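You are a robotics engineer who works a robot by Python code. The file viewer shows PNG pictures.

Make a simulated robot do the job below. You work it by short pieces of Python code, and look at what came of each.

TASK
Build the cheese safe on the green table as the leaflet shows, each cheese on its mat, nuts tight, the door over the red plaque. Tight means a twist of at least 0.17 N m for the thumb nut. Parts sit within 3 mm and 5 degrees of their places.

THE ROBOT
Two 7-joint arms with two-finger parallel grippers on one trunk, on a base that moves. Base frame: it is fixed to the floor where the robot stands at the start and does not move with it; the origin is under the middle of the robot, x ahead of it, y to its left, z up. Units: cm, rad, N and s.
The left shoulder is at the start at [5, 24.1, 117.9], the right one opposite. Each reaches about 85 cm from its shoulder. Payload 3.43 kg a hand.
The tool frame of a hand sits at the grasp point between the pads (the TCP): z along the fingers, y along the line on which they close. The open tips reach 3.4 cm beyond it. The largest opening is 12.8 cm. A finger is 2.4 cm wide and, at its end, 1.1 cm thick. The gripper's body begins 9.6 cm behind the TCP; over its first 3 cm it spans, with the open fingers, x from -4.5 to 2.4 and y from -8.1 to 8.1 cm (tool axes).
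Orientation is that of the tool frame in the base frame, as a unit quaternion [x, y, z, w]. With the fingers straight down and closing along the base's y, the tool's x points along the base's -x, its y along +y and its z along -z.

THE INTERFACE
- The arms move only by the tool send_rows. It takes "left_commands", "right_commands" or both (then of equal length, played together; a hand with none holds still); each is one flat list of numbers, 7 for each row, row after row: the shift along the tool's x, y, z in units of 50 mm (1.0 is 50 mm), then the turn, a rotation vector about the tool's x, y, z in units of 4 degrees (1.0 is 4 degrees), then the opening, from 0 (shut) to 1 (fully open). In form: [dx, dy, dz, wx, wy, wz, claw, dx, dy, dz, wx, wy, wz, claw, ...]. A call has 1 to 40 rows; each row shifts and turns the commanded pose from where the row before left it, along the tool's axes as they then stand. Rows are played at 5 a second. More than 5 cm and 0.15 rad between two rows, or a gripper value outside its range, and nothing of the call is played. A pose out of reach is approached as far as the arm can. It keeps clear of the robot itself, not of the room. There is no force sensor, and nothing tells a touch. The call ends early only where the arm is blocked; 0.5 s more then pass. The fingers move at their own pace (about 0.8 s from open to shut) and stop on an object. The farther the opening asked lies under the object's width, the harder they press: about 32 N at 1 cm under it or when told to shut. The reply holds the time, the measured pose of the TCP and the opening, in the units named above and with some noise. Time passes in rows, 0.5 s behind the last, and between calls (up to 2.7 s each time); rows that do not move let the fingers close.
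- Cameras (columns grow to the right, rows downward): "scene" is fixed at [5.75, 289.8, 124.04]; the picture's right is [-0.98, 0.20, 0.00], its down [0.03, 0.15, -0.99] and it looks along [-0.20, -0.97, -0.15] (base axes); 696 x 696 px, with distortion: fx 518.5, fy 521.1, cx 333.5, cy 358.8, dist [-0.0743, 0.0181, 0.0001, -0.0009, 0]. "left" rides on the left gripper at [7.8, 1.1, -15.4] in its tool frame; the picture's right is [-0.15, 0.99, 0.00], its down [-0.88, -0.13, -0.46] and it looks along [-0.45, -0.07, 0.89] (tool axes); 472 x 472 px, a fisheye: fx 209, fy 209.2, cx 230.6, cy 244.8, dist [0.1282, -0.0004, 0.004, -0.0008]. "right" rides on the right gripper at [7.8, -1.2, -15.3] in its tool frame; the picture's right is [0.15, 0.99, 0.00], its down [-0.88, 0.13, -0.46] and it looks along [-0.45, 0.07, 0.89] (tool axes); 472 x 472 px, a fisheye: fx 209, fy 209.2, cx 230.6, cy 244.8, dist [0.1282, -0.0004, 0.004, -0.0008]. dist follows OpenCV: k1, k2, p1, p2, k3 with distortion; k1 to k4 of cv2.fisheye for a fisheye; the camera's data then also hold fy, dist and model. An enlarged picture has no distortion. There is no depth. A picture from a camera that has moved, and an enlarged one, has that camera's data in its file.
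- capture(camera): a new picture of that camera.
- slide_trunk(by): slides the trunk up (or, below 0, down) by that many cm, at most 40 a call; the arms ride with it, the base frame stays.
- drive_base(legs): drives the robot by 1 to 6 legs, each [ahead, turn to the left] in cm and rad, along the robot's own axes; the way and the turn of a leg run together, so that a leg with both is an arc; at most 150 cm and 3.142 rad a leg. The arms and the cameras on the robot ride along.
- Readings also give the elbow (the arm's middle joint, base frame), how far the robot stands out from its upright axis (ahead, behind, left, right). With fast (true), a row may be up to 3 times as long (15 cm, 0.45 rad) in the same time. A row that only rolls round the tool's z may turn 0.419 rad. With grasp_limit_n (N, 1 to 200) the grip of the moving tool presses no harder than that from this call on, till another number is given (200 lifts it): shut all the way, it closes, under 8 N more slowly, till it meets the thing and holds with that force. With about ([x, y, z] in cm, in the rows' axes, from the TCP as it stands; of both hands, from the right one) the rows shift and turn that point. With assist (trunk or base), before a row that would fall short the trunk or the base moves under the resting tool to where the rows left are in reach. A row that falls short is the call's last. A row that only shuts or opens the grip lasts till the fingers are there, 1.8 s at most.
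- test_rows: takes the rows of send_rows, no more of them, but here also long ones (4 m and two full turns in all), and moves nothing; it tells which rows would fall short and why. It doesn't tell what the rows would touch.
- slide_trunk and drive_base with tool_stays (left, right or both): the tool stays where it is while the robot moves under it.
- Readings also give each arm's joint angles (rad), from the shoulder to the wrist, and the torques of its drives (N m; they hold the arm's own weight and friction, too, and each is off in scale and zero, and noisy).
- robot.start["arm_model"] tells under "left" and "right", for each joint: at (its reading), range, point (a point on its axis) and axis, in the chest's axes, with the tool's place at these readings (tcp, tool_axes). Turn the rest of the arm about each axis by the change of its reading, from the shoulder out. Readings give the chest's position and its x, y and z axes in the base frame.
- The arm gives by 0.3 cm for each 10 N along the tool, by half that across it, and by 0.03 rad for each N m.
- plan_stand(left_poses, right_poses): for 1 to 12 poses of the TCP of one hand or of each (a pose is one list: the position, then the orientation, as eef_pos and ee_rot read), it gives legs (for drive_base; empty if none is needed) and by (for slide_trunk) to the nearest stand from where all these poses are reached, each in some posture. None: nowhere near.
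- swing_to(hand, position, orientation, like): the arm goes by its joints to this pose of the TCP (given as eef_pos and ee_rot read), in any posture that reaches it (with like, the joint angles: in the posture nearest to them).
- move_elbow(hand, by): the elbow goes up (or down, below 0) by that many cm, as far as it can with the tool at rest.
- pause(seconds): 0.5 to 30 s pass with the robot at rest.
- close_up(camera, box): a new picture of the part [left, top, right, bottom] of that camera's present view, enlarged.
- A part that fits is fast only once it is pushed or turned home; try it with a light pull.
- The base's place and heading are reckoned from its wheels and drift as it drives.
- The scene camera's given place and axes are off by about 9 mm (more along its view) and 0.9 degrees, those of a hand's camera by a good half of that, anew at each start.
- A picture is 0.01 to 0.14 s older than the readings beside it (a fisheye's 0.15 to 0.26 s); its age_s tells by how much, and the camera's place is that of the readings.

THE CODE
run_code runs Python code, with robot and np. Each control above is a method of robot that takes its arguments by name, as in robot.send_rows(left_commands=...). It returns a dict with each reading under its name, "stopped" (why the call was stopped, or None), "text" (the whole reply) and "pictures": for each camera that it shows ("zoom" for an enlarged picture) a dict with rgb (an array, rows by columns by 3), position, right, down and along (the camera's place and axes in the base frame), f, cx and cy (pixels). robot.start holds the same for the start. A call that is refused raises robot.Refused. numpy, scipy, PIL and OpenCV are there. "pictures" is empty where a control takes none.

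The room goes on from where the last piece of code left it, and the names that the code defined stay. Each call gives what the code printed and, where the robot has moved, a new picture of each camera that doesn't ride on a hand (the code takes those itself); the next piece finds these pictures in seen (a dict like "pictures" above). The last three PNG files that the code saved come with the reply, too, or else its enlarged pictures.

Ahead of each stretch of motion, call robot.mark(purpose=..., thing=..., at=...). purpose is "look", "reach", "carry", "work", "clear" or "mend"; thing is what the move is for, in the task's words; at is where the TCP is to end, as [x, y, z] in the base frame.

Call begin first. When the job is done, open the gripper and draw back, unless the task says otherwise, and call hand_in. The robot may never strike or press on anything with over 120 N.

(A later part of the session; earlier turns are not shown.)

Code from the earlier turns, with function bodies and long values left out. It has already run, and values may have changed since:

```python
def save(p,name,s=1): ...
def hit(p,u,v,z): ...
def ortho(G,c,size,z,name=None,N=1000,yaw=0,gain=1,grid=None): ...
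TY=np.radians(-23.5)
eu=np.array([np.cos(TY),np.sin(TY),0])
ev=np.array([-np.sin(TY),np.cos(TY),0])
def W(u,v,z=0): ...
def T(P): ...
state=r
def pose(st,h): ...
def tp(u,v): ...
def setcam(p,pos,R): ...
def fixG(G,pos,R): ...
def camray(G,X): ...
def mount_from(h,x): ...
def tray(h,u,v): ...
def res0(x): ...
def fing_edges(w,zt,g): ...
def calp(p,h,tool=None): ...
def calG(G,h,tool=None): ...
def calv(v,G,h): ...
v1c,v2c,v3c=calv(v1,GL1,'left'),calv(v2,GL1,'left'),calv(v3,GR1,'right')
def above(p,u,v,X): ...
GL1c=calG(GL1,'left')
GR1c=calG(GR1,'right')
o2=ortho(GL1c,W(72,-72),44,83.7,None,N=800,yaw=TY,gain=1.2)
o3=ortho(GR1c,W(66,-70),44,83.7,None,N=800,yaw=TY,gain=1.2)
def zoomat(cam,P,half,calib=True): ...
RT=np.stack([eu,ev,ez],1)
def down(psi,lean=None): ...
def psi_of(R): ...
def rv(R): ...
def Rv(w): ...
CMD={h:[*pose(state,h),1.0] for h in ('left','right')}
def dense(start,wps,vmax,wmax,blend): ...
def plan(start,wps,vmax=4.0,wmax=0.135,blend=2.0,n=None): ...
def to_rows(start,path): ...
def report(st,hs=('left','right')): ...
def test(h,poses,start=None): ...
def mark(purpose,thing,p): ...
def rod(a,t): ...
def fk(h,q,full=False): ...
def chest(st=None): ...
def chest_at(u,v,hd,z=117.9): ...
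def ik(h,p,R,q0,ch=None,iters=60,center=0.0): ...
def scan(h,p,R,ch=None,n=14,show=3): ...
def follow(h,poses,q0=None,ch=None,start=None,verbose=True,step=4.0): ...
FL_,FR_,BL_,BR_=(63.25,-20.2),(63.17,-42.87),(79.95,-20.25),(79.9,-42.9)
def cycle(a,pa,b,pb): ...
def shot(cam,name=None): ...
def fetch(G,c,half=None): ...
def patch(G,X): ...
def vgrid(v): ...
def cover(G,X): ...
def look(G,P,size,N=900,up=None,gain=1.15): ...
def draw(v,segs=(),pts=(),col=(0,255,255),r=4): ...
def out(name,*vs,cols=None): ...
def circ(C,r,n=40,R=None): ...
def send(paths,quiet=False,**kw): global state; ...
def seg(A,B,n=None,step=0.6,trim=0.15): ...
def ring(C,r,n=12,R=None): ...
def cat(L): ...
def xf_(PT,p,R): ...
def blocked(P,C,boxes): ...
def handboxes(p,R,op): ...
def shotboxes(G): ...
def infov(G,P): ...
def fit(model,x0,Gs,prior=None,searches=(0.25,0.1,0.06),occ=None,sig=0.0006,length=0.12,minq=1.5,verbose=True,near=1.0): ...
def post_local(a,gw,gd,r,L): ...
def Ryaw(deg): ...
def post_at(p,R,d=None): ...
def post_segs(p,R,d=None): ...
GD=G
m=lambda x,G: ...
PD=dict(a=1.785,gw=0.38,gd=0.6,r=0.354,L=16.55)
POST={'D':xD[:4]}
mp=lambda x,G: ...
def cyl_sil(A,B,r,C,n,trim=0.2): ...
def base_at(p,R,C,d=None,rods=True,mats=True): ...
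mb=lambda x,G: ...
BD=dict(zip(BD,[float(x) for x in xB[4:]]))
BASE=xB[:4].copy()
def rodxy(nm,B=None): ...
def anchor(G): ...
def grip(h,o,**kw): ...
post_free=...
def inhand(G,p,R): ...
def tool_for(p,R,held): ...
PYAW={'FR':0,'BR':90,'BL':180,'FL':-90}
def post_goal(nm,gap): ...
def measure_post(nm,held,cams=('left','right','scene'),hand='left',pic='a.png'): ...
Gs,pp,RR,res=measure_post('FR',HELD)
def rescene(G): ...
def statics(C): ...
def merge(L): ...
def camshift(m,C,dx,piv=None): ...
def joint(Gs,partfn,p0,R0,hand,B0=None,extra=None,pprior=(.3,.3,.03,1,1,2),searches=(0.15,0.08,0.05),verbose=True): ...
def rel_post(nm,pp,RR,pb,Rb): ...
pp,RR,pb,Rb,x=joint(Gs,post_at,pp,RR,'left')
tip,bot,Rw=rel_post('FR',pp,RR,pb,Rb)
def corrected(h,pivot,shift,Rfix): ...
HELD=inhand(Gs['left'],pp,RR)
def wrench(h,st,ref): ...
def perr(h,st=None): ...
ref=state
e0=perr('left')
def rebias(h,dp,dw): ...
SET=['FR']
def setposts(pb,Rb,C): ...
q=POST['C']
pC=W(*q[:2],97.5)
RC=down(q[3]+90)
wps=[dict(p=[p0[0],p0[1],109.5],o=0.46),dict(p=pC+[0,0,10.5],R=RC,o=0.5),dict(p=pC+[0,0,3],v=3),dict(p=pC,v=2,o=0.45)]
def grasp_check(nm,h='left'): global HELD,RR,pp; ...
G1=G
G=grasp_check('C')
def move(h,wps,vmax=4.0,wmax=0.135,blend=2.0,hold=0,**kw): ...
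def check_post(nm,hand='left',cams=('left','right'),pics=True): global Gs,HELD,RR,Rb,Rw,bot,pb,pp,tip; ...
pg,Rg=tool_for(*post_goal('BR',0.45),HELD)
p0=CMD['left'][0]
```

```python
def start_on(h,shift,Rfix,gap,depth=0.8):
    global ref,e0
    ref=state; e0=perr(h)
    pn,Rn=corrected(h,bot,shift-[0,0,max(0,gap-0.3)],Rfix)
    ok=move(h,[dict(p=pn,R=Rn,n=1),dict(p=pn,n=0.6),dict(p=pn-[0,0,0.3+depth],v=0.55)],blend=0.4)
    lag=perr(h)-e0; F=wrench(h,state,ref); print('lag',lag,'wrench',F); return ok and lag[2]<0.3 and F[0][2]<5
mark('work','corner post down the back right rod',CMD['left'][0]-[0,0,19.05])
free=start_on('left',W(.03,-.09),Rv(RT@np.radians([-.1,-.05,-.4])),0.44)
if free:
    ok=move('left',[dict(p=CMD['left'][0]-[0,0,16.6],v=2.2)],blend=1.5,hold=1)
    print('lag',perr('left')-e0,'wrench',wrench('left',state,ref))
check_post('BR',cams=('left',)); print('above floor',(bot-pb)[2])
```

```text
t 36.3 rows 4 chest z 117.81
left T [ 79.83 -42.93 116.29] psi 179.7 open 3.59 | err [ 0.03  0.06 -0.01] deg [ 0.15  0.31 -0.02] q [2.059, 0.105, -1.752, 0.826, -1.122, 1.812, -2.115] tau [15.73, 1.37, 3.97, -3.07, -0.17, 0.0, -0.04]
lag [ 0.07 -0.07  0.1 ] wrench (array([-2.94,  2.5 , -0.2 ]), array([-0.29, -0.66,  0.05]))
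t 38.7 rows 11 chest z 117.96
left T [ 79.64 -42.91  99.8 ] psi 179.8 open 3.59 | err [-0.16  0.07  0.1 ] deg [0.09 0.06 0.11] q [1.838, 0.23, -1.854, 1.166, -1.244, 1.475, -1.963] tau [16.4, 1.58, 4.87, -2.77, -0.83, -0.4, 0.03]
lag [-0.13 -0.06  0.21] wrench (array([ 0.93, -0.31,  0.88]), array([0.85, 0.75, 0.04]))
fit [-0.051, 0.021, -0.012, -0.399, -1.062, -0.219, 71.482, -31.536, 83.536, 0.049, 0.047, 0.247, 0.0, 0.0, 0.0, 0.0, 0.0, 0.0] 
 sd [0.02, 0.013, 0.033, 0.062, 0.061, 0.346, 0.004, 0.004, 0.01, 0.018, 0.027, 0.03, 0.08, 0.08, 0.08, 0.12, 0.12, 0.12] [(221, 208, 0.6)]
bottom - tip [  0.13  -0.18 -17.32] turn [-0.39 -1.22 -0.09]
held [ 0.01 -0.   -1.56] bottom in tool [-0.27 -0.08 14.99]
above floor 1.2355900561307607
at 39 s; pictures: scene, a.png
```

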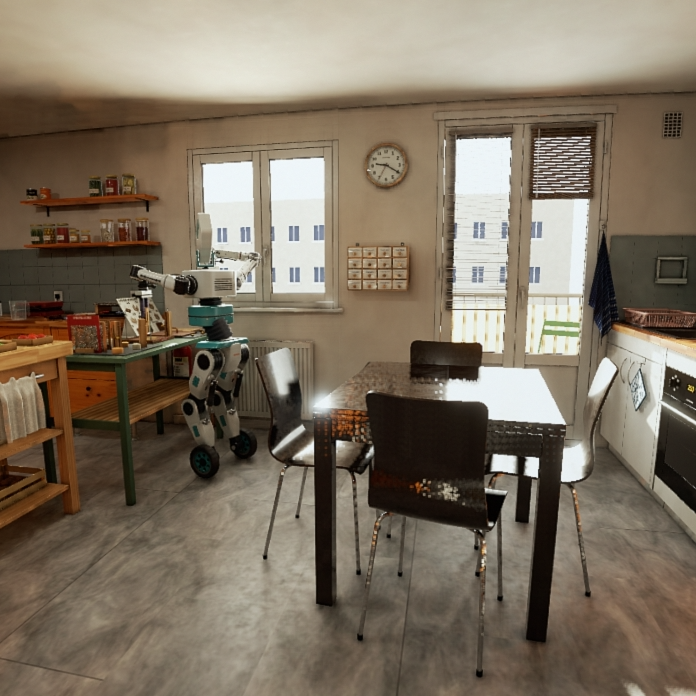

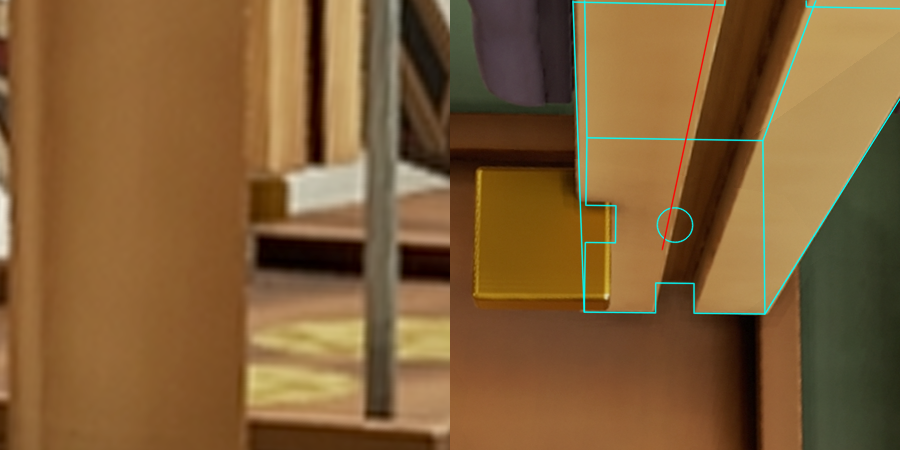

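```python
G=Gs['left']
v=look(G,pp,6,N=700); draw(v,post_segs(pp,RR)); draw(v,[circ(tip,.29)],col=(255,0,0))
v2=look(G,pb+[0,0,5],40,N=700); draw(v2,[[rodxy(n,[*T(pb),0.05]),rodxy(n,[*T(pb),0.05])+[0,0,18.6]] for n in PYAW],col=(255,0,0))
S=shot('scene'); v3=look(S,pp+[0,0,-2],16,N=700)
out('a.png',v,v2,v3)
R_=shot('right'); print(fit(lambda x,G: merge([base_at(W(*x[:3]),Ryaw(x[3]),G['full']['position'])]+setposts(W(*x[:3]),Ryaw(x[3]),None)),BASE,[R_],prior=[1,1,.05,1]))
```

```text
fit [71.348, -31.624, 83.499, -0.09] 
 sd [0.02, 0.026, 0.027, 0.028] [(202, 200, 0.53)]
[ 71.35 -31.62  83.5   -0.09]
at 39 s; pictures: none, as the robot has not moved
```

View /workdir/runs/start0/a.png

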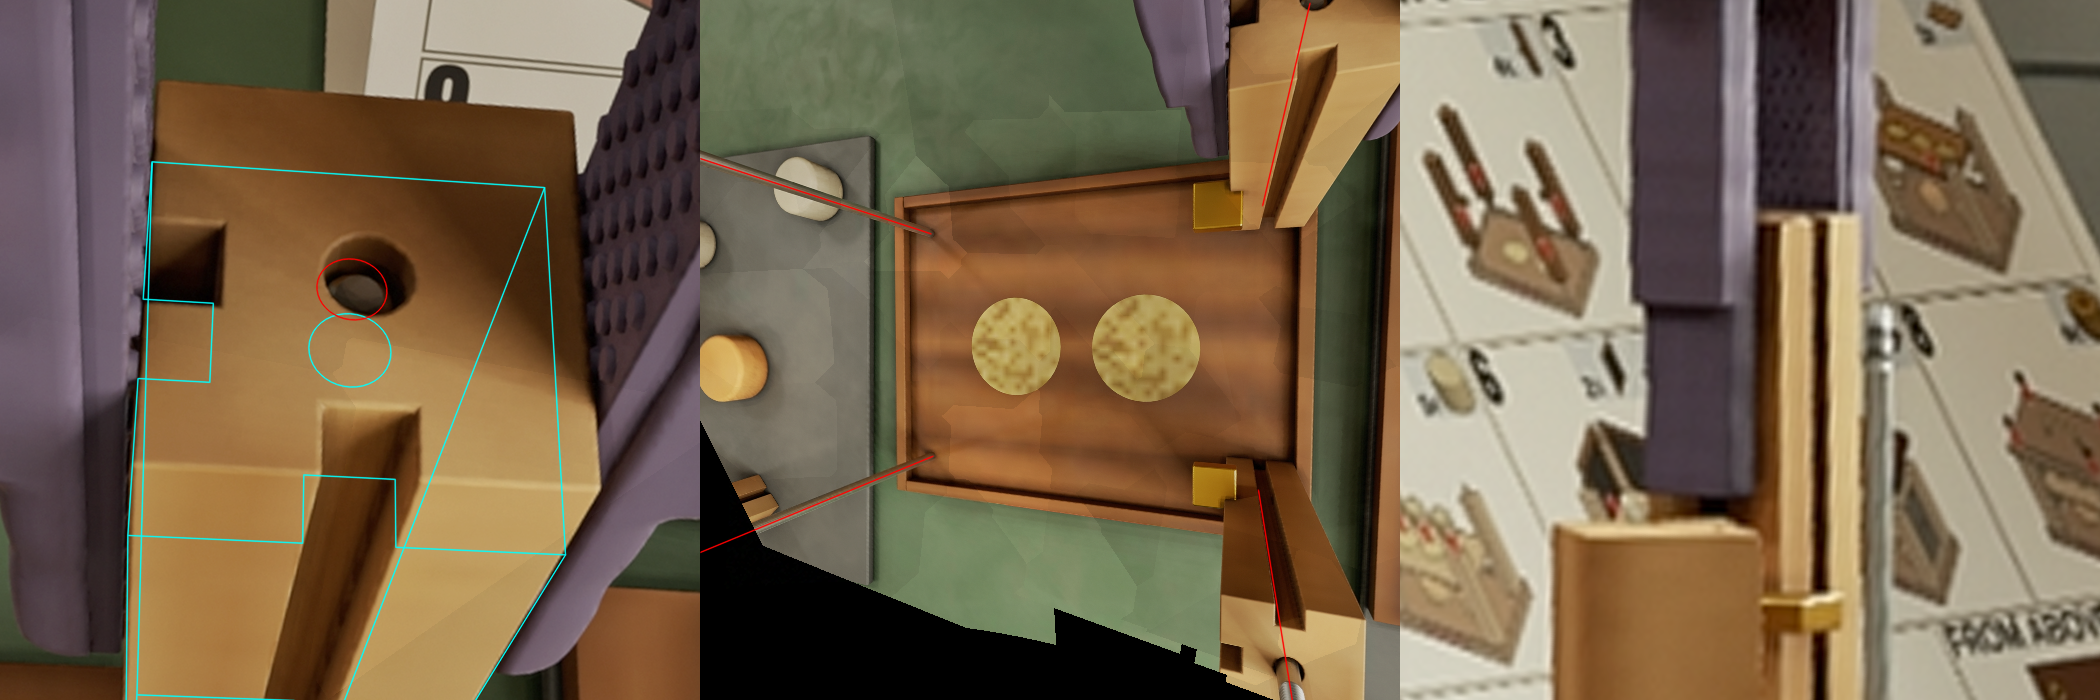

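```python
HELD=(np.array([0,0,-3.05]),inhand(G,pp,Ryaw(90))[1])
def check_post(nm,hand='left',cams=('left','right'),pz=0.3,top=False):
    global Gs,pp,RR,pb,Rb,tip,bot,Rw,HELD
    Gs={c:shot(c) for c in cams}; tp_,tR=Gs[hand]['tool']
    pp,RR,pb,Rb,x=joint(Gs,post_at,tp_+tR@HELD[0],tR@HELD[1],hand,extra=setposts,searches=(0.25,0.1,0.05),pprior=(.3,.3,pz,1,1,1)); tip,bot,Rw=rel_post(nm,pp,RR,pb,Rb)
    HELD=inhand(Gs[hand],pp,RR); print('held',HELD[0],'bottom in tool',HELD[0]-HELD[1][:,2]*PD['L'],'top - tip',T(pp-tip),'above floor %.2f'%(bot-pb)[2])
    S=shot('scene'); vs=[look(S,bot,9,N=450)]
    for c,GG in Gs.items():
        v=look(GG,bot if c!=hand else pp*.75+bot*.25,9,N=450); draw(v,post_segs(pp,RR)); draw(v,[[tip-Rb[:,2]*18.6,tip],circ(tip,.29)],col=(255,0,0)); vs.append(v)
    out('a.png',*vs)
check_post('BR',cams=('left',))
```

```text
fit [0.057, -0.03, -0.358, 0.043, 0.038, 0.103, 71.482, -31.536, 83.536, 0.049, 0.048, 0.247, 0.0, 0.0, 0.0, 0.0, 0.0, 0.0] 
 sd [0.011, 0.005, 0.018, 0.036, 0.042, 0.142, 0.004, 0.004, 0.01, 0.018, 0.027, 0.03, 0.08, 0.08, 0.08, 0.12, 0.12, 0.12] [(249, 234, 0.53)]
bottom - tip [ -0.1   -0.09 -16.19] turn [-0.01 -0.21  0.05]
held [-0.06 -0.03 -2.69] bottom in tool [-0.05  0.01 13.86] top - tip [-0.09 -0.1   0.36] above floor 2.37
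at 39 s; pictures: a.png
```

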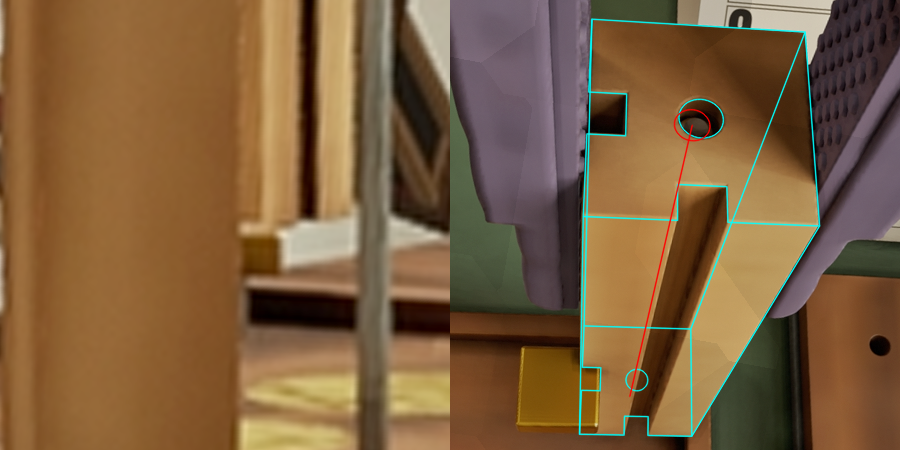

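```python
ref=state; e0=perr('left')
p1=CMD['left'][0]+W(.11,.09,-0.4)
ok=move('left',[dict(p=p1,n=1),dict(p=p1-[0,0,2.05],v=0.7)],blend=0.8,hold=1)
print('lag',perr('left')-e0,'wrench',wrench('left',state,ref))
check_post('BR',cams=('left',))
```

```text
t 40.0 rows 6 chest z 117.96
left T [ 79.67 -42.94  97.28] psi 179.8 open 3.59 | err [-0.24 -0.05  0.03] deg [ 0.11 -0.05  0.11] q [1.799, 0.232, -1.868, 1.176, -1.269, 1.436, -1.957] tau [16.0, 2.16, 4.23, -3.13, -1.16, -0.54, -0.11]
lag [-0.08 -0.12 -0.07] wrench (array([-1.77, -0.63,  1.47]), array([ 0.12, -0.04,  0.13]))
fit [0.047, -0.016, -0.056, 0.005, 0.082, -0.215, 71.459, -31.563, 83.343, 0.11, 0.081, 0.206, 0.0, 0.0, 0.0, 0.0, 0.0, 0.0] 
 sd [0.014, 0.005, 0.019, 0.038, 0.052, 0.125, 0.004, 0.004, 0.009, 0.019, 0.028, 0.03, 0.08, 0.08, 0.08, 0.12, 0.12, 0.12] [(230, 204, 0.63)]
bottom - tip [ -0.04  -0.08 -18.56] turn [-0.04 -0.16 -0.25]
held [-0.1  -0.04 -2.64] bottom in tool [-0.07 -0.   13.91] top - tip [-0.03 -0.09 -2.01] above floor -0.01
at 40 s; pictures: scene, a.png
```

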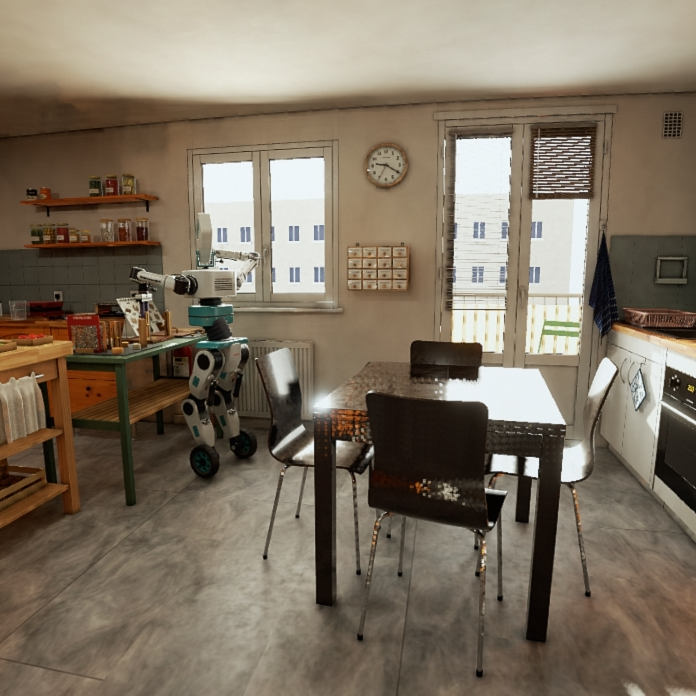

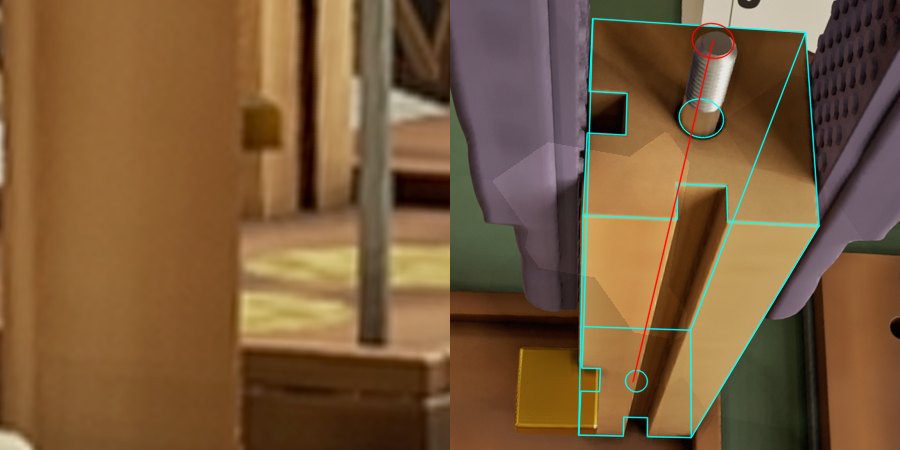

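```python
SET=['FR','BR']
SD=dict(sl=10.8,sw=7.8,nl=9.4,nw=6.42,th=0.75,ms=6.25,mr=2.7)
def shelf_outline(d):
    sl,sw,nl,nw=d['sl'],d['sw'],d['nl'],d['nw']   # local x across (sw), y along (sl)
    return [(-nw,-sl),(nw,-sl),(nw,-nl),(sw,-nl),(sw,nl),(nw,nl),(nw,sl),(-nw,sl),(-nw,nl),(-sw,nl),(-sw,-nl),(-nw,-nl)]
def shelf_at(p,R,d=None):
    d=d or SD; ol=shelf_outline(d); E=[]
    for i in range(12):
        n=12 if i%3==0 else 2
        for z in (0,-d['th']): E.append(seg((*ol[i],z),(*ol[(i+1)%12],z),n,trim=0.2))
    for s in (-1,0,1): E.append(ring((0,s*d['ms'],0.01),d['mr'],16))
    P,Tn=xf_(cat(E),p,R); c=p+R@[0,0,-d['th']/2]; t=d['th']/2-.02
    return P,Tn,[(c,R,(d['sw']-.02,d['nl']-.02,t)),(c,R,(d['nw']-.02,d['sl']-.02,t))]
def shelf_segs(p,R,d=None):
    d=d or SD; ol=np.array(shelf_outline(d)+shelf_outline(d)[:1])
    return [p+s@R.T for s in [np.c_[ol,np.full(13,z)] for z in (0,-d['th'])]+[circ(np.array([0,s*d['ms'],0]),d['mr']) for s in (-1,0,1)]]
print(T(o3['to'](591,405)),T(o3['to'](593,291)),T(o2['to'](562,287)))
xS=fit(lambda x,G: shelf_at(W(*x[:3]),Ryaw(x[3]),dict(zip(SD,x[4:]))),[71.95,-80.65,83.8,89,*SD.values()],[GL1c,GR1c],prior=[1,1,1,3]+[.3]*7,searches=(0.4,0.2,0.1,0.07))
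SD=dict(zip(SD,[float(x) for x in xS[4:]])); SHELF=xS[:4]
RD_=dict(hu=8.33,hv=11.3,hr=0.38,ou=11.0,ov=14.0,th=1.2,sw=0.42,sl=10.15)
def roof_at(p,R,d=None,C=None):
    d=d or RD_; E=[]; cs=[(-d['ou'],-d['ov']),(d['ou'],-d['ov']),(d['ou'],d['ov']),(-d['ou'],d['ov'])]
    for i in range(4):
        for z in (0,-d['th']): E.append(seg((*cs[i],z),(*cs[(i+1)%4],z),14,trim=.4))
        E.append(seg((*cs[i],0),(*cs[i],-d['th']),2,trim=.25))
        E.append(ring((np.sign(cs[i][0])*d['hu'],np.sign(cs[i][1])*d['hv'],0),d['hr'],8))
    sc=[(-d['hu']-d['sw'],-d['sl']),(-d['hu']+d['sw'],-d['sl']),(-d['hu']+d['sw'],d['sl']),(-d['hu']-d['sw'],d['sl'])]
    for i in range(4): E.append(seg((*sc[i],0),(*sc[(i+1)%4],0),10 if i%2 else 1))
    P,Tn=xf_(cat(E),p,R); return P,Tn,[(p+R@[0,0,-d['th']/2],R,(d['ou']-.02,d['ov']-.02,d['th']/2-.02))]
def roof_segs(p,R,d=None):
    d=d or RD_; cs=np.array([(-1,-1),(1,-1),(1,1),(-1,1),(-1,-1)])
    S=[np.c_[cs*[d['ou'],d['ov']],np.full(5,z)] for z in (0,-d['th'])]+[circ(np.array([*(c*[d['hu'],d['hv']]),0]),d['hr']) for c in cs[:4]]+[np.c_[cs*[d['sw'],d['sl']]-[d['hu'],0],np.zeros(5)]]
    return [p+s@R.T for s in S]
hs=[o2['to'](36,220),o2['to'](338,227),o2['to'](27,631),o3['to'](366,530)]; c=T(np.mean(hs,0)); print(c)
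xR=fit(lambda x,G: roof_at(W(*x[:3]),Ryaw(x[3]),dict(zip(RD_,x[4:]))),[*c,88.8,*RD_.values()],[GL1c,GR1c],prior=[1,1,1,3]+[.3]*8,searches=(0.3,0.15,0.1,0.07))
RD_=dict(zip(RD_,[float(x) for x in xR[4:]])); ROOF=xR[:4]
vs=[]
for G in (GL1c,GR1c):
    v=look(G,W(68,-70,83),48,N=900,up=eu); draw(v,shelf_segs(W(*SHELF[:3]),Ryaw(SHELF[3]))+roof_segs(W(*ROOF[:3]),Ryaw(ROOF[3]))); vs.append(v)
out('a.png',*vs)
oD=ortho(GD,W(70,5),44,85.2,'b.png',N=1100,yaw=TY,gain=1.2)
```

```text
[ 65.7  -80.53  83.7 ] [ 71.97 -80.64  83.7 ] [ 78.19 -80.94  83.7 ]
fit [71.72, -80.561, 83.969, 88.9, 10.828, 7.812, 9.429, 6.401, 0.747, 6.213, 2.705] 
 sd [0.012, 0.009, 0.017, 0.046, 0.01, 0.007, 0.016, 0.014, 0.019, 0.011, 0.006] [(118, 111, 0.45), (104, 104, 0.21)]
[ 70.36 -60.07  83.7 ]
fit [70.413, -60.081, 83.635, 88.77, 8.303, 11.342, 0.373, 10.984, 14.042, 1.145, 0.418, 10.159] 
 sd [0.012, 0.006, 0.015, 0.027, 0.007, 0.013, 0.008, 0.006, 0.01, 0.038, 0.007, 0.04] [(142, 137, 0.6), (105, 105, 0.42)]
at 40 s; pictures: a.png, b.png
```

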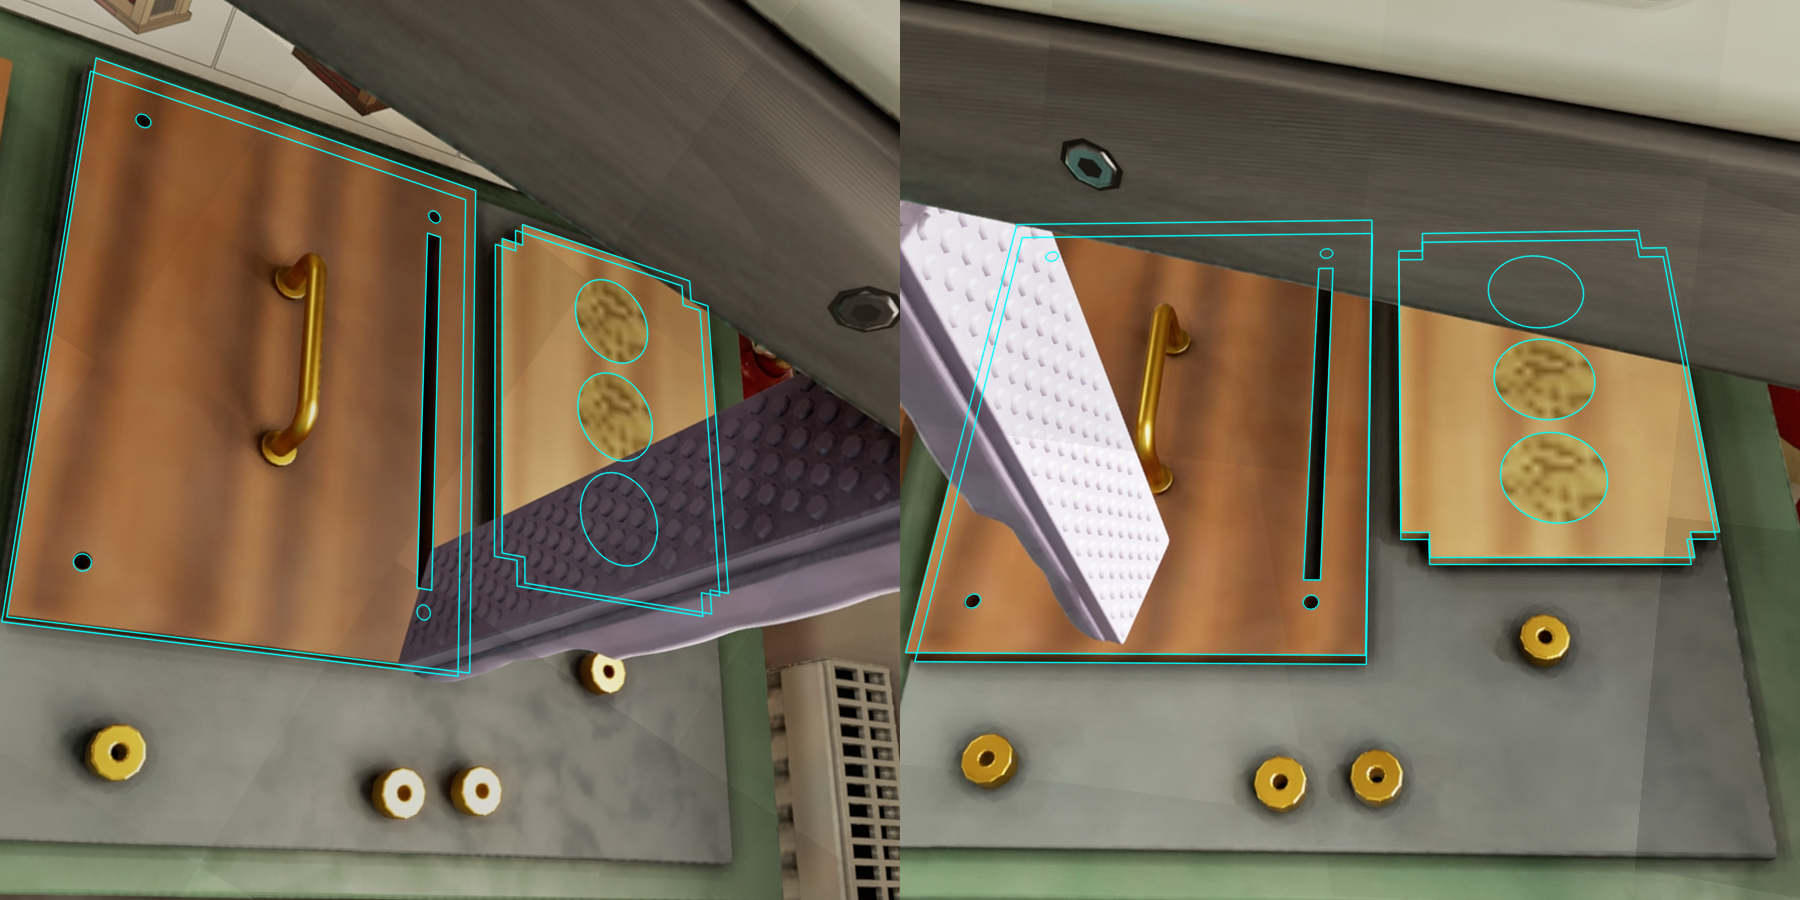

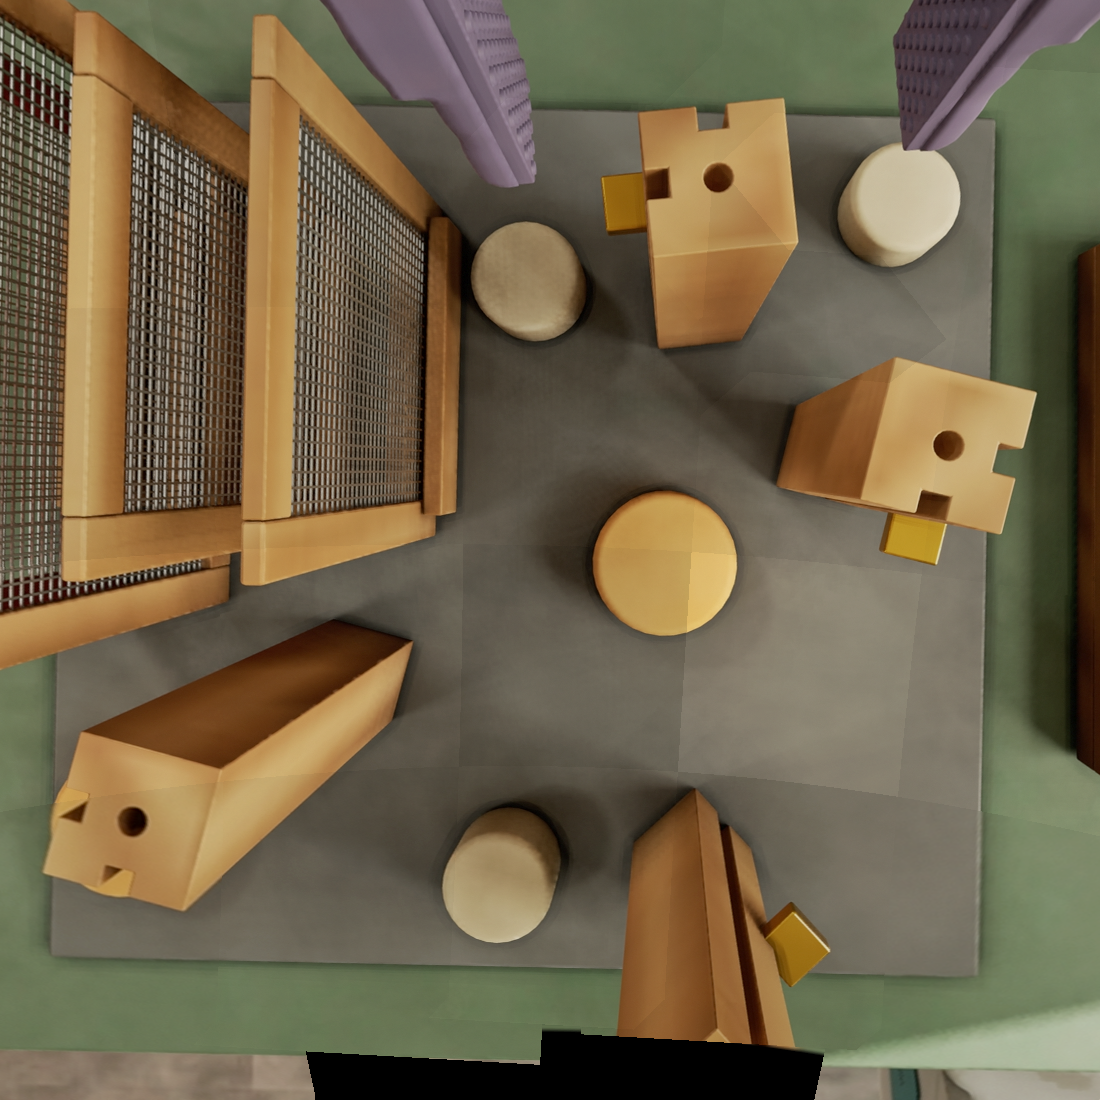

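```python
def base_now():
    x,y,hd=state['robot x, y, heading']; return np.array([x,y,0.]),hd
def as_now(p,R,u,v,hd,dz=0):
    "pose for the present stand that equals (p,R) at the stand u,v,hd"
    b,h0=base_now(); D=Rv([0,0,h0-(TY+np.radians(hd))]); return b+D@(p-W(u,v,0))-[0,0,dz],D@R
def test_at(h,poses,u,v,hd,dz=0,first=()):
    t=robot.test_rows(**{h+'_commands':to_rows(CMD[h],[(p,R,0.5) for p,R in list(first)+[as_now(p,R,u,v,hd,dz) for p,R in poses]])}); print(hd,dz,t['text']); return t
b,h0=base_now(); ub,vb,_=T(b); print(ub,vb,np.degrees(h0-TY))
print('orange2',T(hit(v1c,281,640,85.1)))
up=[(CMD['left'][0]+[0,0,12],CMD['left'][1])]
def cyc(a,pa,b,pb_,z0,z1,zc,zh=10): return [(W(*a,z0+zh),down(pa)),(W(*a,z0),down(pa)),(W(*a,zc),down(pa)),(W(*b,zc),down(pb_)),(W(*b,z1),down(pb_)),(W(*b,z1+zh),down(pb_))]
for hd in (0,6,10):
    test_at('left',cyc((64.6,13.5),184.6,BL_,270,97.5,98.6,118)+cyc((57.07,-.77),222.2,FL_,270,97.5,98.6,118),ub,vb,hd,first=up)
    test_at('left',cyc((57,21.5),230,(71.5,-36.1),230,86.2,87.2,108,20),ub,vb,hd,first=up)
```

```text
25.152488540032287 -33.77147198810773 -17.180003454288446
orange2 [59.   21.79 85.1 ]
0 0 every row is in reach
0 0 every row is in reach
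6 0 every row is in reach
6 0 every row is in reach
10 0 every row is in reach
10 0 every row is in reach
at 40 s; pictures: scene
```

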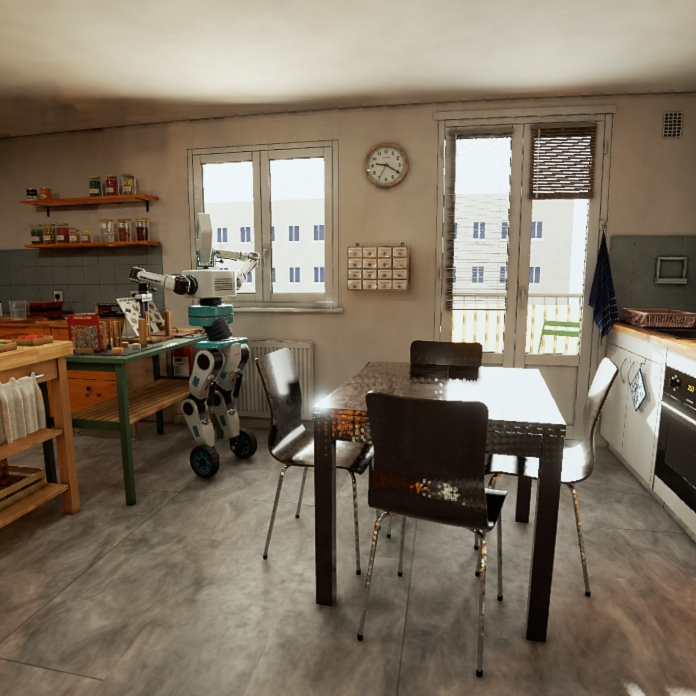

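```python
p0=CMD['left'][0]
mark('clear','corner post',[p0[0],p0[1],109.5])
grip('left',0.44,quiet=True)
ok=move('left',[dict(p=[p0[0],p0[1],109.5],o=0.52)])
def drive(legs,**kw):
    global state
    b0,h0=base_now(); c0,Rc0=chest()
    state=robot.drive_base(legs=[[float(a),float(b)] for a,b in legs],**kw)
    b1,h1=base_now(); D=Rv([0,0,h1-h0])
    extra={k:v for k,v in state.items() if k not in robot.start}
    print('base',T(b1)[:2],'heading %.1f'%np.degrees(h1-TY),state['stopped'],extra,'t',state['clock'])
    for h in CMD:
        if kw.get('tool_stays') in (h,'both'): continue
        p,R=pose(state,h); pp_=b1+D@(CMD[h][0]-b0); RR_=D@CMD[h][1]
        CMD[h][0]=(pp_+p)/2; CMD[h][1]=Rv(rv(R@RR_.T)/2)@RR_
    report(state)
    return not state['stopped'] and 'cut short' not in state
q=POST['B']; pB=W(*q[:2],97.5); RB=down(q[3]+90)
mark('reach','third corner post',pB)
ok=ok and drive([[0,np.radians(19)]])
if ok:
    test('left',[(W(72,-3,111),down(190)),(pB+[0,0,9],RB),(pB,RB)])
    ok=move('left',[dict(p=W(69,2,111),R=down(190)),dict(p=pB+[0,0,8],R=RB,o=0.52)],hold=1)
    G=shot('left'); save(G['full'],'l.png',2)
```

```text
t 42.5 rows 6 chest z 117.93
left T [ 79.79 -42.82 109.53] psi 179.7 open 6.57 | err [-0.11  0.07  0.03] deg [-0.14  0.01  0.  ] q [1.976, 0.188, -1.792, 1.033, -1.159, 1.653, -2.03] tau [15.45, 1.78, 4.35, -2.15, -0.14, 0.01, 0.01]
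base [ 24.77 -33.6 ] heading 2.4 None {} t 44.2
left T [ 79.78 -23.77 109.4 ] psi -160.9 open 6.57 | err [ 0.18  0.06 -0.05] deg [-0.06 -0.04 -0.06] q [1.976, 0.19, -1.791, 1.033, -1.159, 1.653, -2.03] tau [15.26, 0.71, 4.53, -2.52, -0.09, 0.05, -0.01]
right T [ 56.32 -64.51 115.64] psi -177.6 open 12.81 | err [ 0.18 -0.    0.04] deg [0.   0.   0.06] q [-0.009, 2.087, 0.532, 2.098, -0.862, 1.698, -2.421] tau [5.06, 5.99, 4.55, -3.72, -0.05, 0.03, 0.03]
every row is in reach
t 47.3 rows 14 chest z 118.04
left T [ 64.8   13.39 105.58] psi -175.1 open 6.57 | err [ 0.19 -0.08  0.08] deg [-0.31 -0.19  0.21] q [2.089, 1.319, -1.841, 1.672, -1.419, 1.782, -2.749] tau [9.08, -5.51, 5.67, -0.78, -0.2, 0.16, 0.05]
at 47 s; pictures: scene, l.png
```

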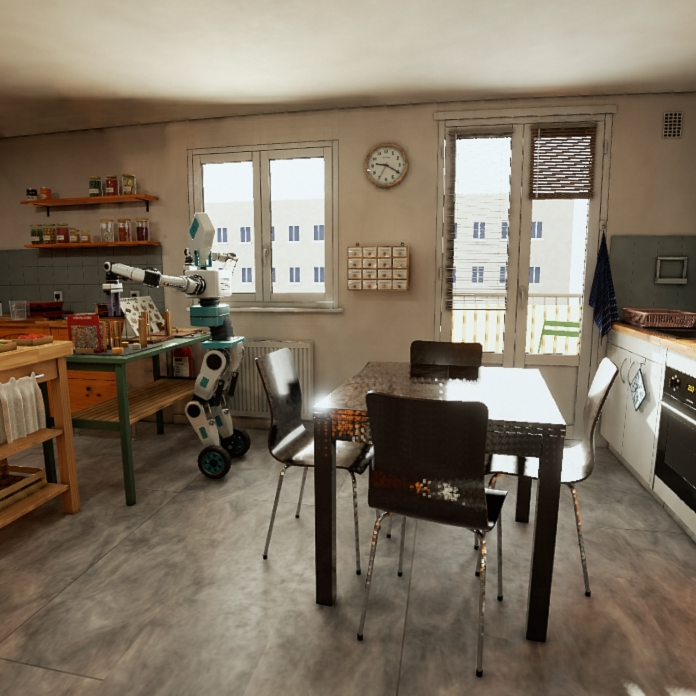

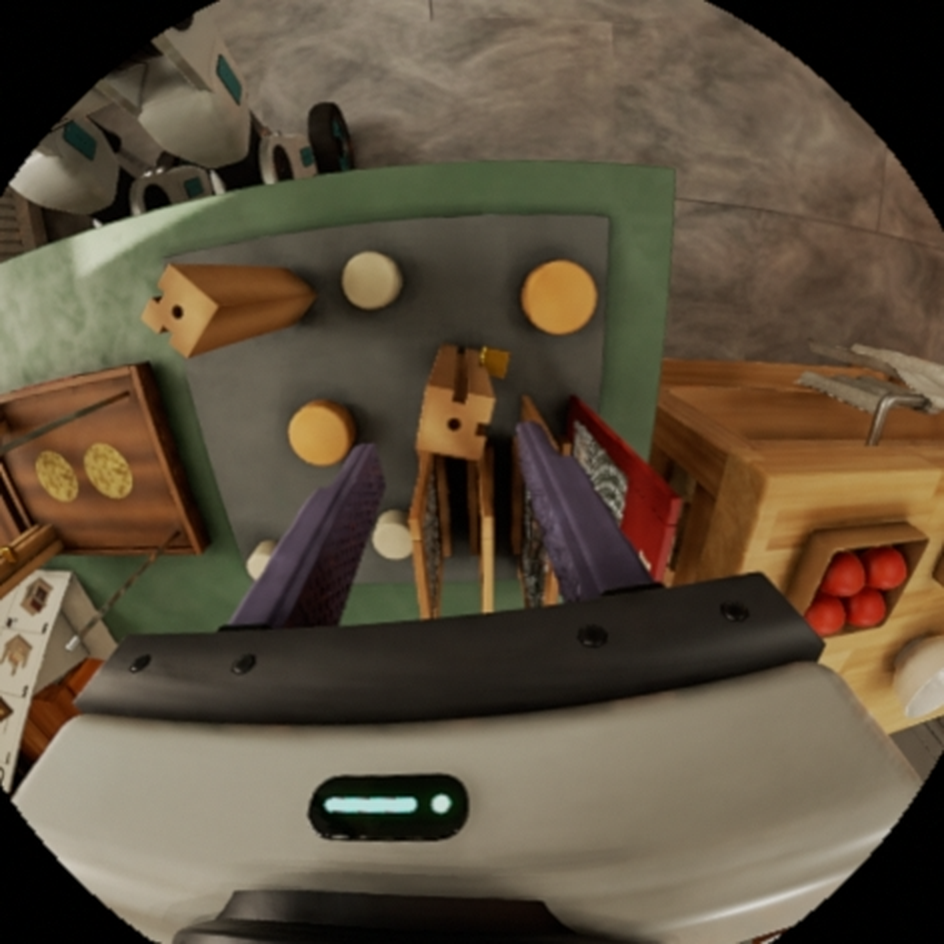

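```python
GB=G; GBr=shot('right')
old={k:v.copy() for k,v in POST.items()}
for nm in POST: POST[nm]=fit(mp,POST[nm],[GB],prior=[1,1,.05,8],searches=(0.5,0.25,0.1,0.05))
def mbase(x,G): pb,Rb=W(*x[:3]),Ryaw(x[3]); return merge([base_at(pb,Rb,G['full']['position'])]+setposts(pb,Rb,None))
pocc=[post_at(W(*x[:3]),Ryaw(x[3]))[2][0] for x in POST.values()]
for GG in (GB,GBr): xb=fit(mbase,[71.45,-31.57,83.5,0.05],[GG],prior=[1,1,.05,1],searches=(0.6,0.3,0.12,0.06),occ=pocc)
xb=fit(mbase,xb,[GB,GBr],prior=[1,1,.05,1],searches=(0.2,0.1),occ=pocc)
o=ortho(GB,W(68,8),40,85.1,None,N=900,yaw=TY,gain=1.2)
cover(GB,np.array([W(a,b,z) for a in np.linspace(54,88,20) for b in np.linspace(-12,27,20) for z in (84,)]+[W(a,b,99) for a in np.linspace(64,88,20) for b in np.linspace(5,24,20)]))
o=ortho(GB,W(68,8),40,85.1,None,N=900,yaw=TY,gain=1.2)
v=look(GB,W(*POST['B'][:3]),12); draw(v,post_segs(W(*POST['B'][:3]),Ryaw(POST['B'][3]))); out('a.png',v,o)
```

```text
fit [56.825, -0.578, 99.096, -137.43] 
 sd [0.003, 0.017, 0.026, 0.15] [(84, 84, 0.45)]
fit [64.266, 13.676, 99.228, 75.108] 
 sd [0.008, 0.003, 0.028, 0.145] [(72, 72, 0.24)]
fit [71.563, -31.292, 83.502, 0.242] 
 sd [0.008, 0.02, 0.019, 0.029] [(186, 184, 0.53)]
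fit [71.372, -31.294, 83.576, 0.387] 
 sd [0.01, 0.017, 0.024, 0.026] [(159, 159, 0.61)]
fit [71.424, -31.25, 83.559, 0.345] 
 sd [0.007, 0.006, 0.009, 0.029] [(176, 134, 1.48), (159, 134, 0.8)]
at 47 s; pictures: a.png
```

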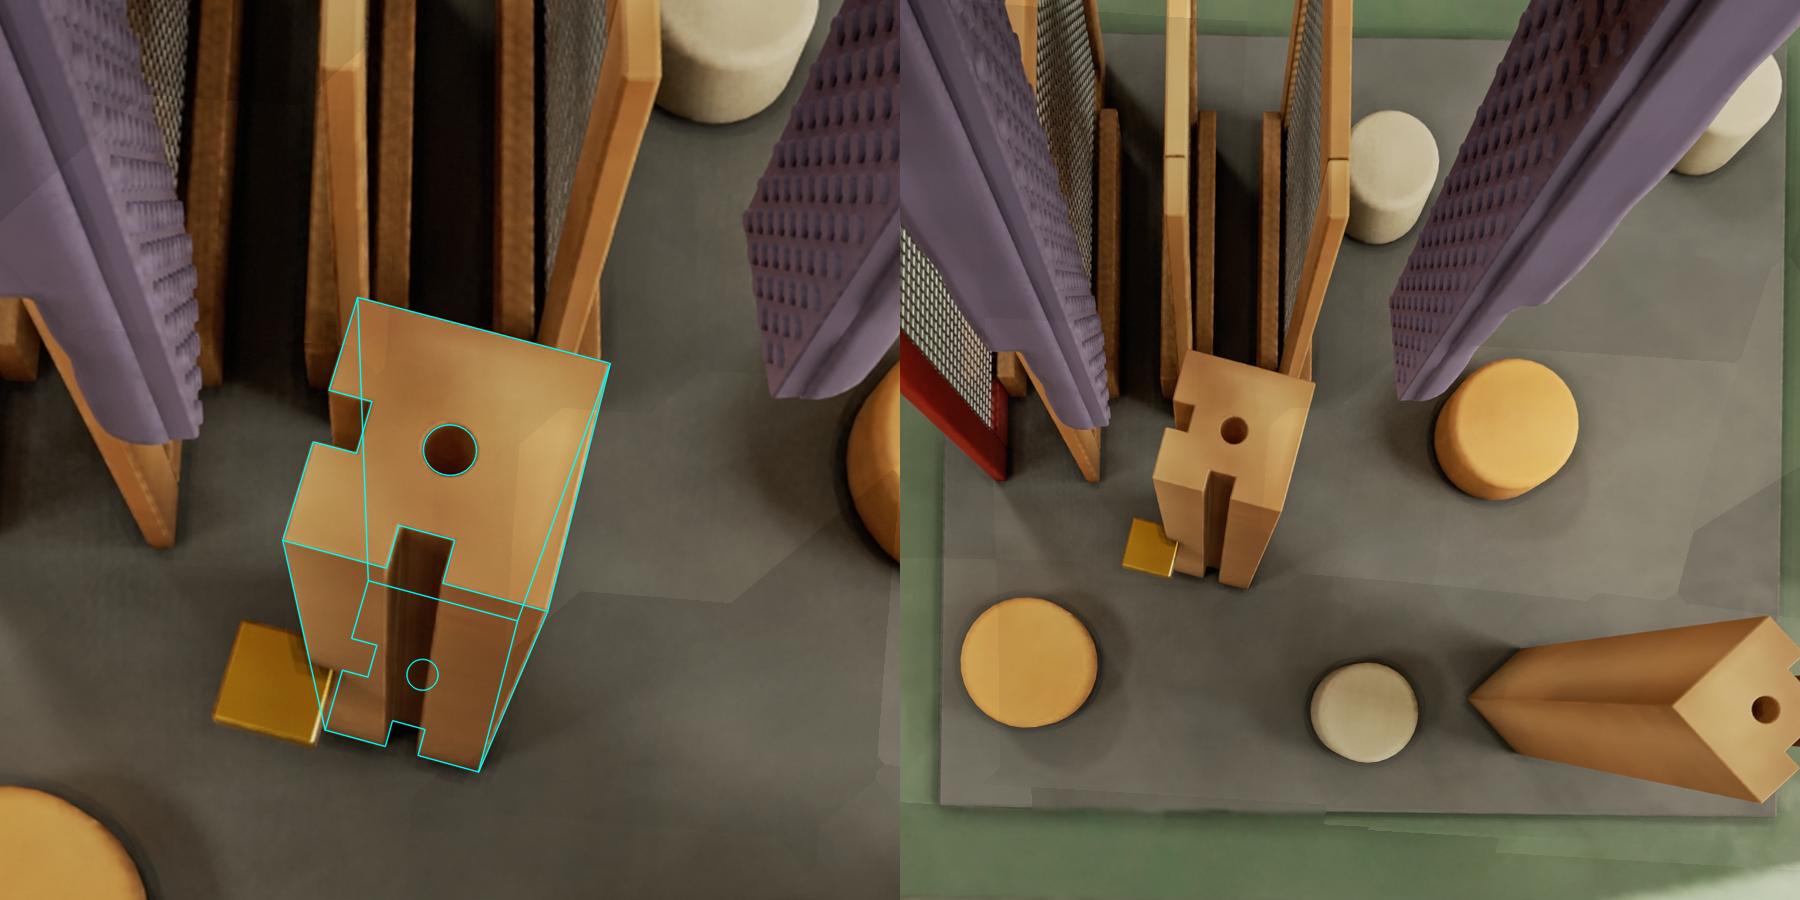

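```python
BASE=np.array([71.47,-31.29,83.53,0.32]); anchor(GB)
q=POST['B']; pB=W(*q[:2],97.55); RB=down(q[3]+180)
test('left',[(pB+[0,0,6],RB),(pB,RB),(pB+[0,0,20],RB),(rodxy('BL')+[0,0,34.5],down(0.3)),(rodxy('BL')+[0,0,15],down(0.3)),(rodxy('BL')+[0,0,26],down(0.3)),(W(56.8,-.6,108),down(222.6)),(W(56.8,-.6,97.5),down(222.6))])
mark('reach','third corner post',pB)
ok=move('left',[dict(p=pB+[0,0,6],R=RB,w=0.14,o=0.47),dict(p=pB+[0,0,2],v=3),dict(p=pB,v=2,o=0.44)])
if ok:
    grip('left',0.0); G=grasp_check('B')
```

```text
every row is in reach
t 50.5 rows 14 chest z 117.75
left T [64.26 13.58 97.54] psi -105.0 open 5.68 | err [-0.   -0.09 -0.01] deg [ 0.46  0.36 -0.07] q [1.995, 1.368, -1.957, 1.744, -1.489, 1.593, -1.515] tau [8.41, -3.74, 5.77, -0.37, -0.19, 0.0, -0.01]
t 51.5 rows 1 chest z 117.75
left T [64.26 13.58 97.53] psi -105.0 open 3.59 | err [-0.01 -0.1  -0.02] deg [ 0.46  0.36 -0.07] q [1.993, 1.37, -1.955, 1.745, -1.491, 1.593, -1.515] tau [8.76, -3.92, 6.14, -0.83, -0.07, 0.08, -0.03]
fit [-0.063, -0.003, -0.128, 0.057, 0.375, -0.069] 
 sd [0.007, 0.013, 0.021, 0.049, 0.041, 0.142] [(64, 53, 0.48)]
in tool [-0.1  -0.01 -1.65] axis [-0.01  0.   -1.  ] yaw 179.98733219457966
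at 52 s; pictures: scene, a.png
```

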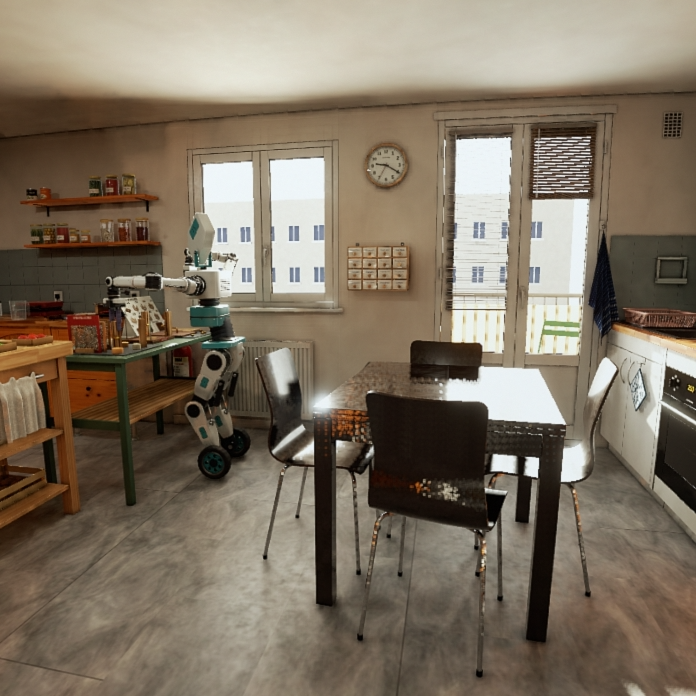

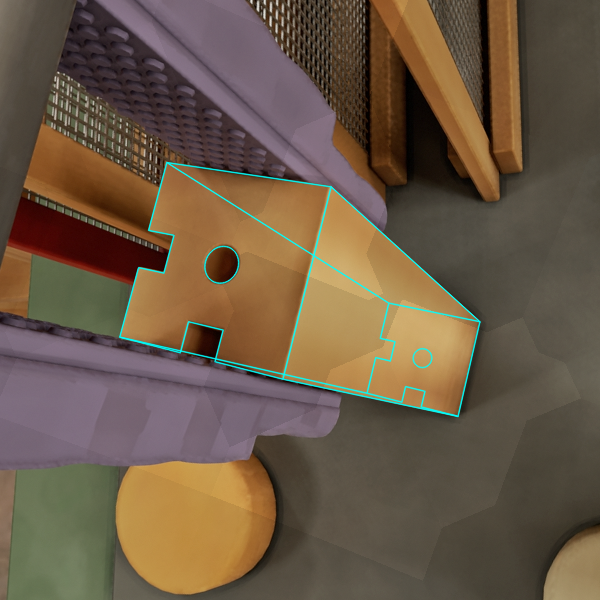

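```python
del POST['B']; rebias('left',[0,-.07,0],[.3,.25,0])
pg,Rg=tool_for(*post_goal('BL',0.45),HELD)
mark('carry','corner post onto the back left rod',pg-[0,0,19.05])
p0=CMD['left'][0]
ok=move('left',[dict(p=p0+[0,0,3],v=2),dict(p=p0+RT@[-1,-2,17],R=down(275)),dict(p=W(70,-2,119.5),R=down(315)),dict(p=pg+[0,0,1.5]+3*ev-1.5*eu,R=Rg),dict(p=pg,v=1.7)],hold=1)
check_post('BL',cams=('left',),pz=0.05)
```

```text
t 56.2 rows 22 chest z 118.04
left T [ 79.74 -19.8  117.4 ] psi 0.4 open 3.59 | err [-0.08  0.15 -0.08] deg [0.14 0.19 0.12] q [2.154, 0.171, -1.946, 0.866, -0.967, 1.765, 0.604] tau [15.47, 1.18, 3.7, -3.42, -0.07, 0.12, -0.05]
fit [0.017, 0.001, 0.043, 0.048, 0.049, 0.015, 71.271, -31.323, 83.53, 0.438, 0.029, -0.057, 0.0, 0.0, 0.0, 0.0, 0.0, 0.0] 
 sd [0.014, 0.005, 0.021, 0.044, 0.049, 0.158, 0.008, 0.007, 0.016, 0.034, 0.039, 0.034, 0.08, 0.08, 0.08, 0.12, 0.12, 0.12] [(360, 348, 0.68)]
bottom - tip [0.11 0.16 0.42] turn [ 0.1   0.26 -0.02]
held [-0.08 -0.01 -1.69] bottom in tool [-0.01 -0.02 14.86] top - tip [ 0.17  0.12 16.97] above floor 19.03
at 56 s; pictures: scene, a.png
```

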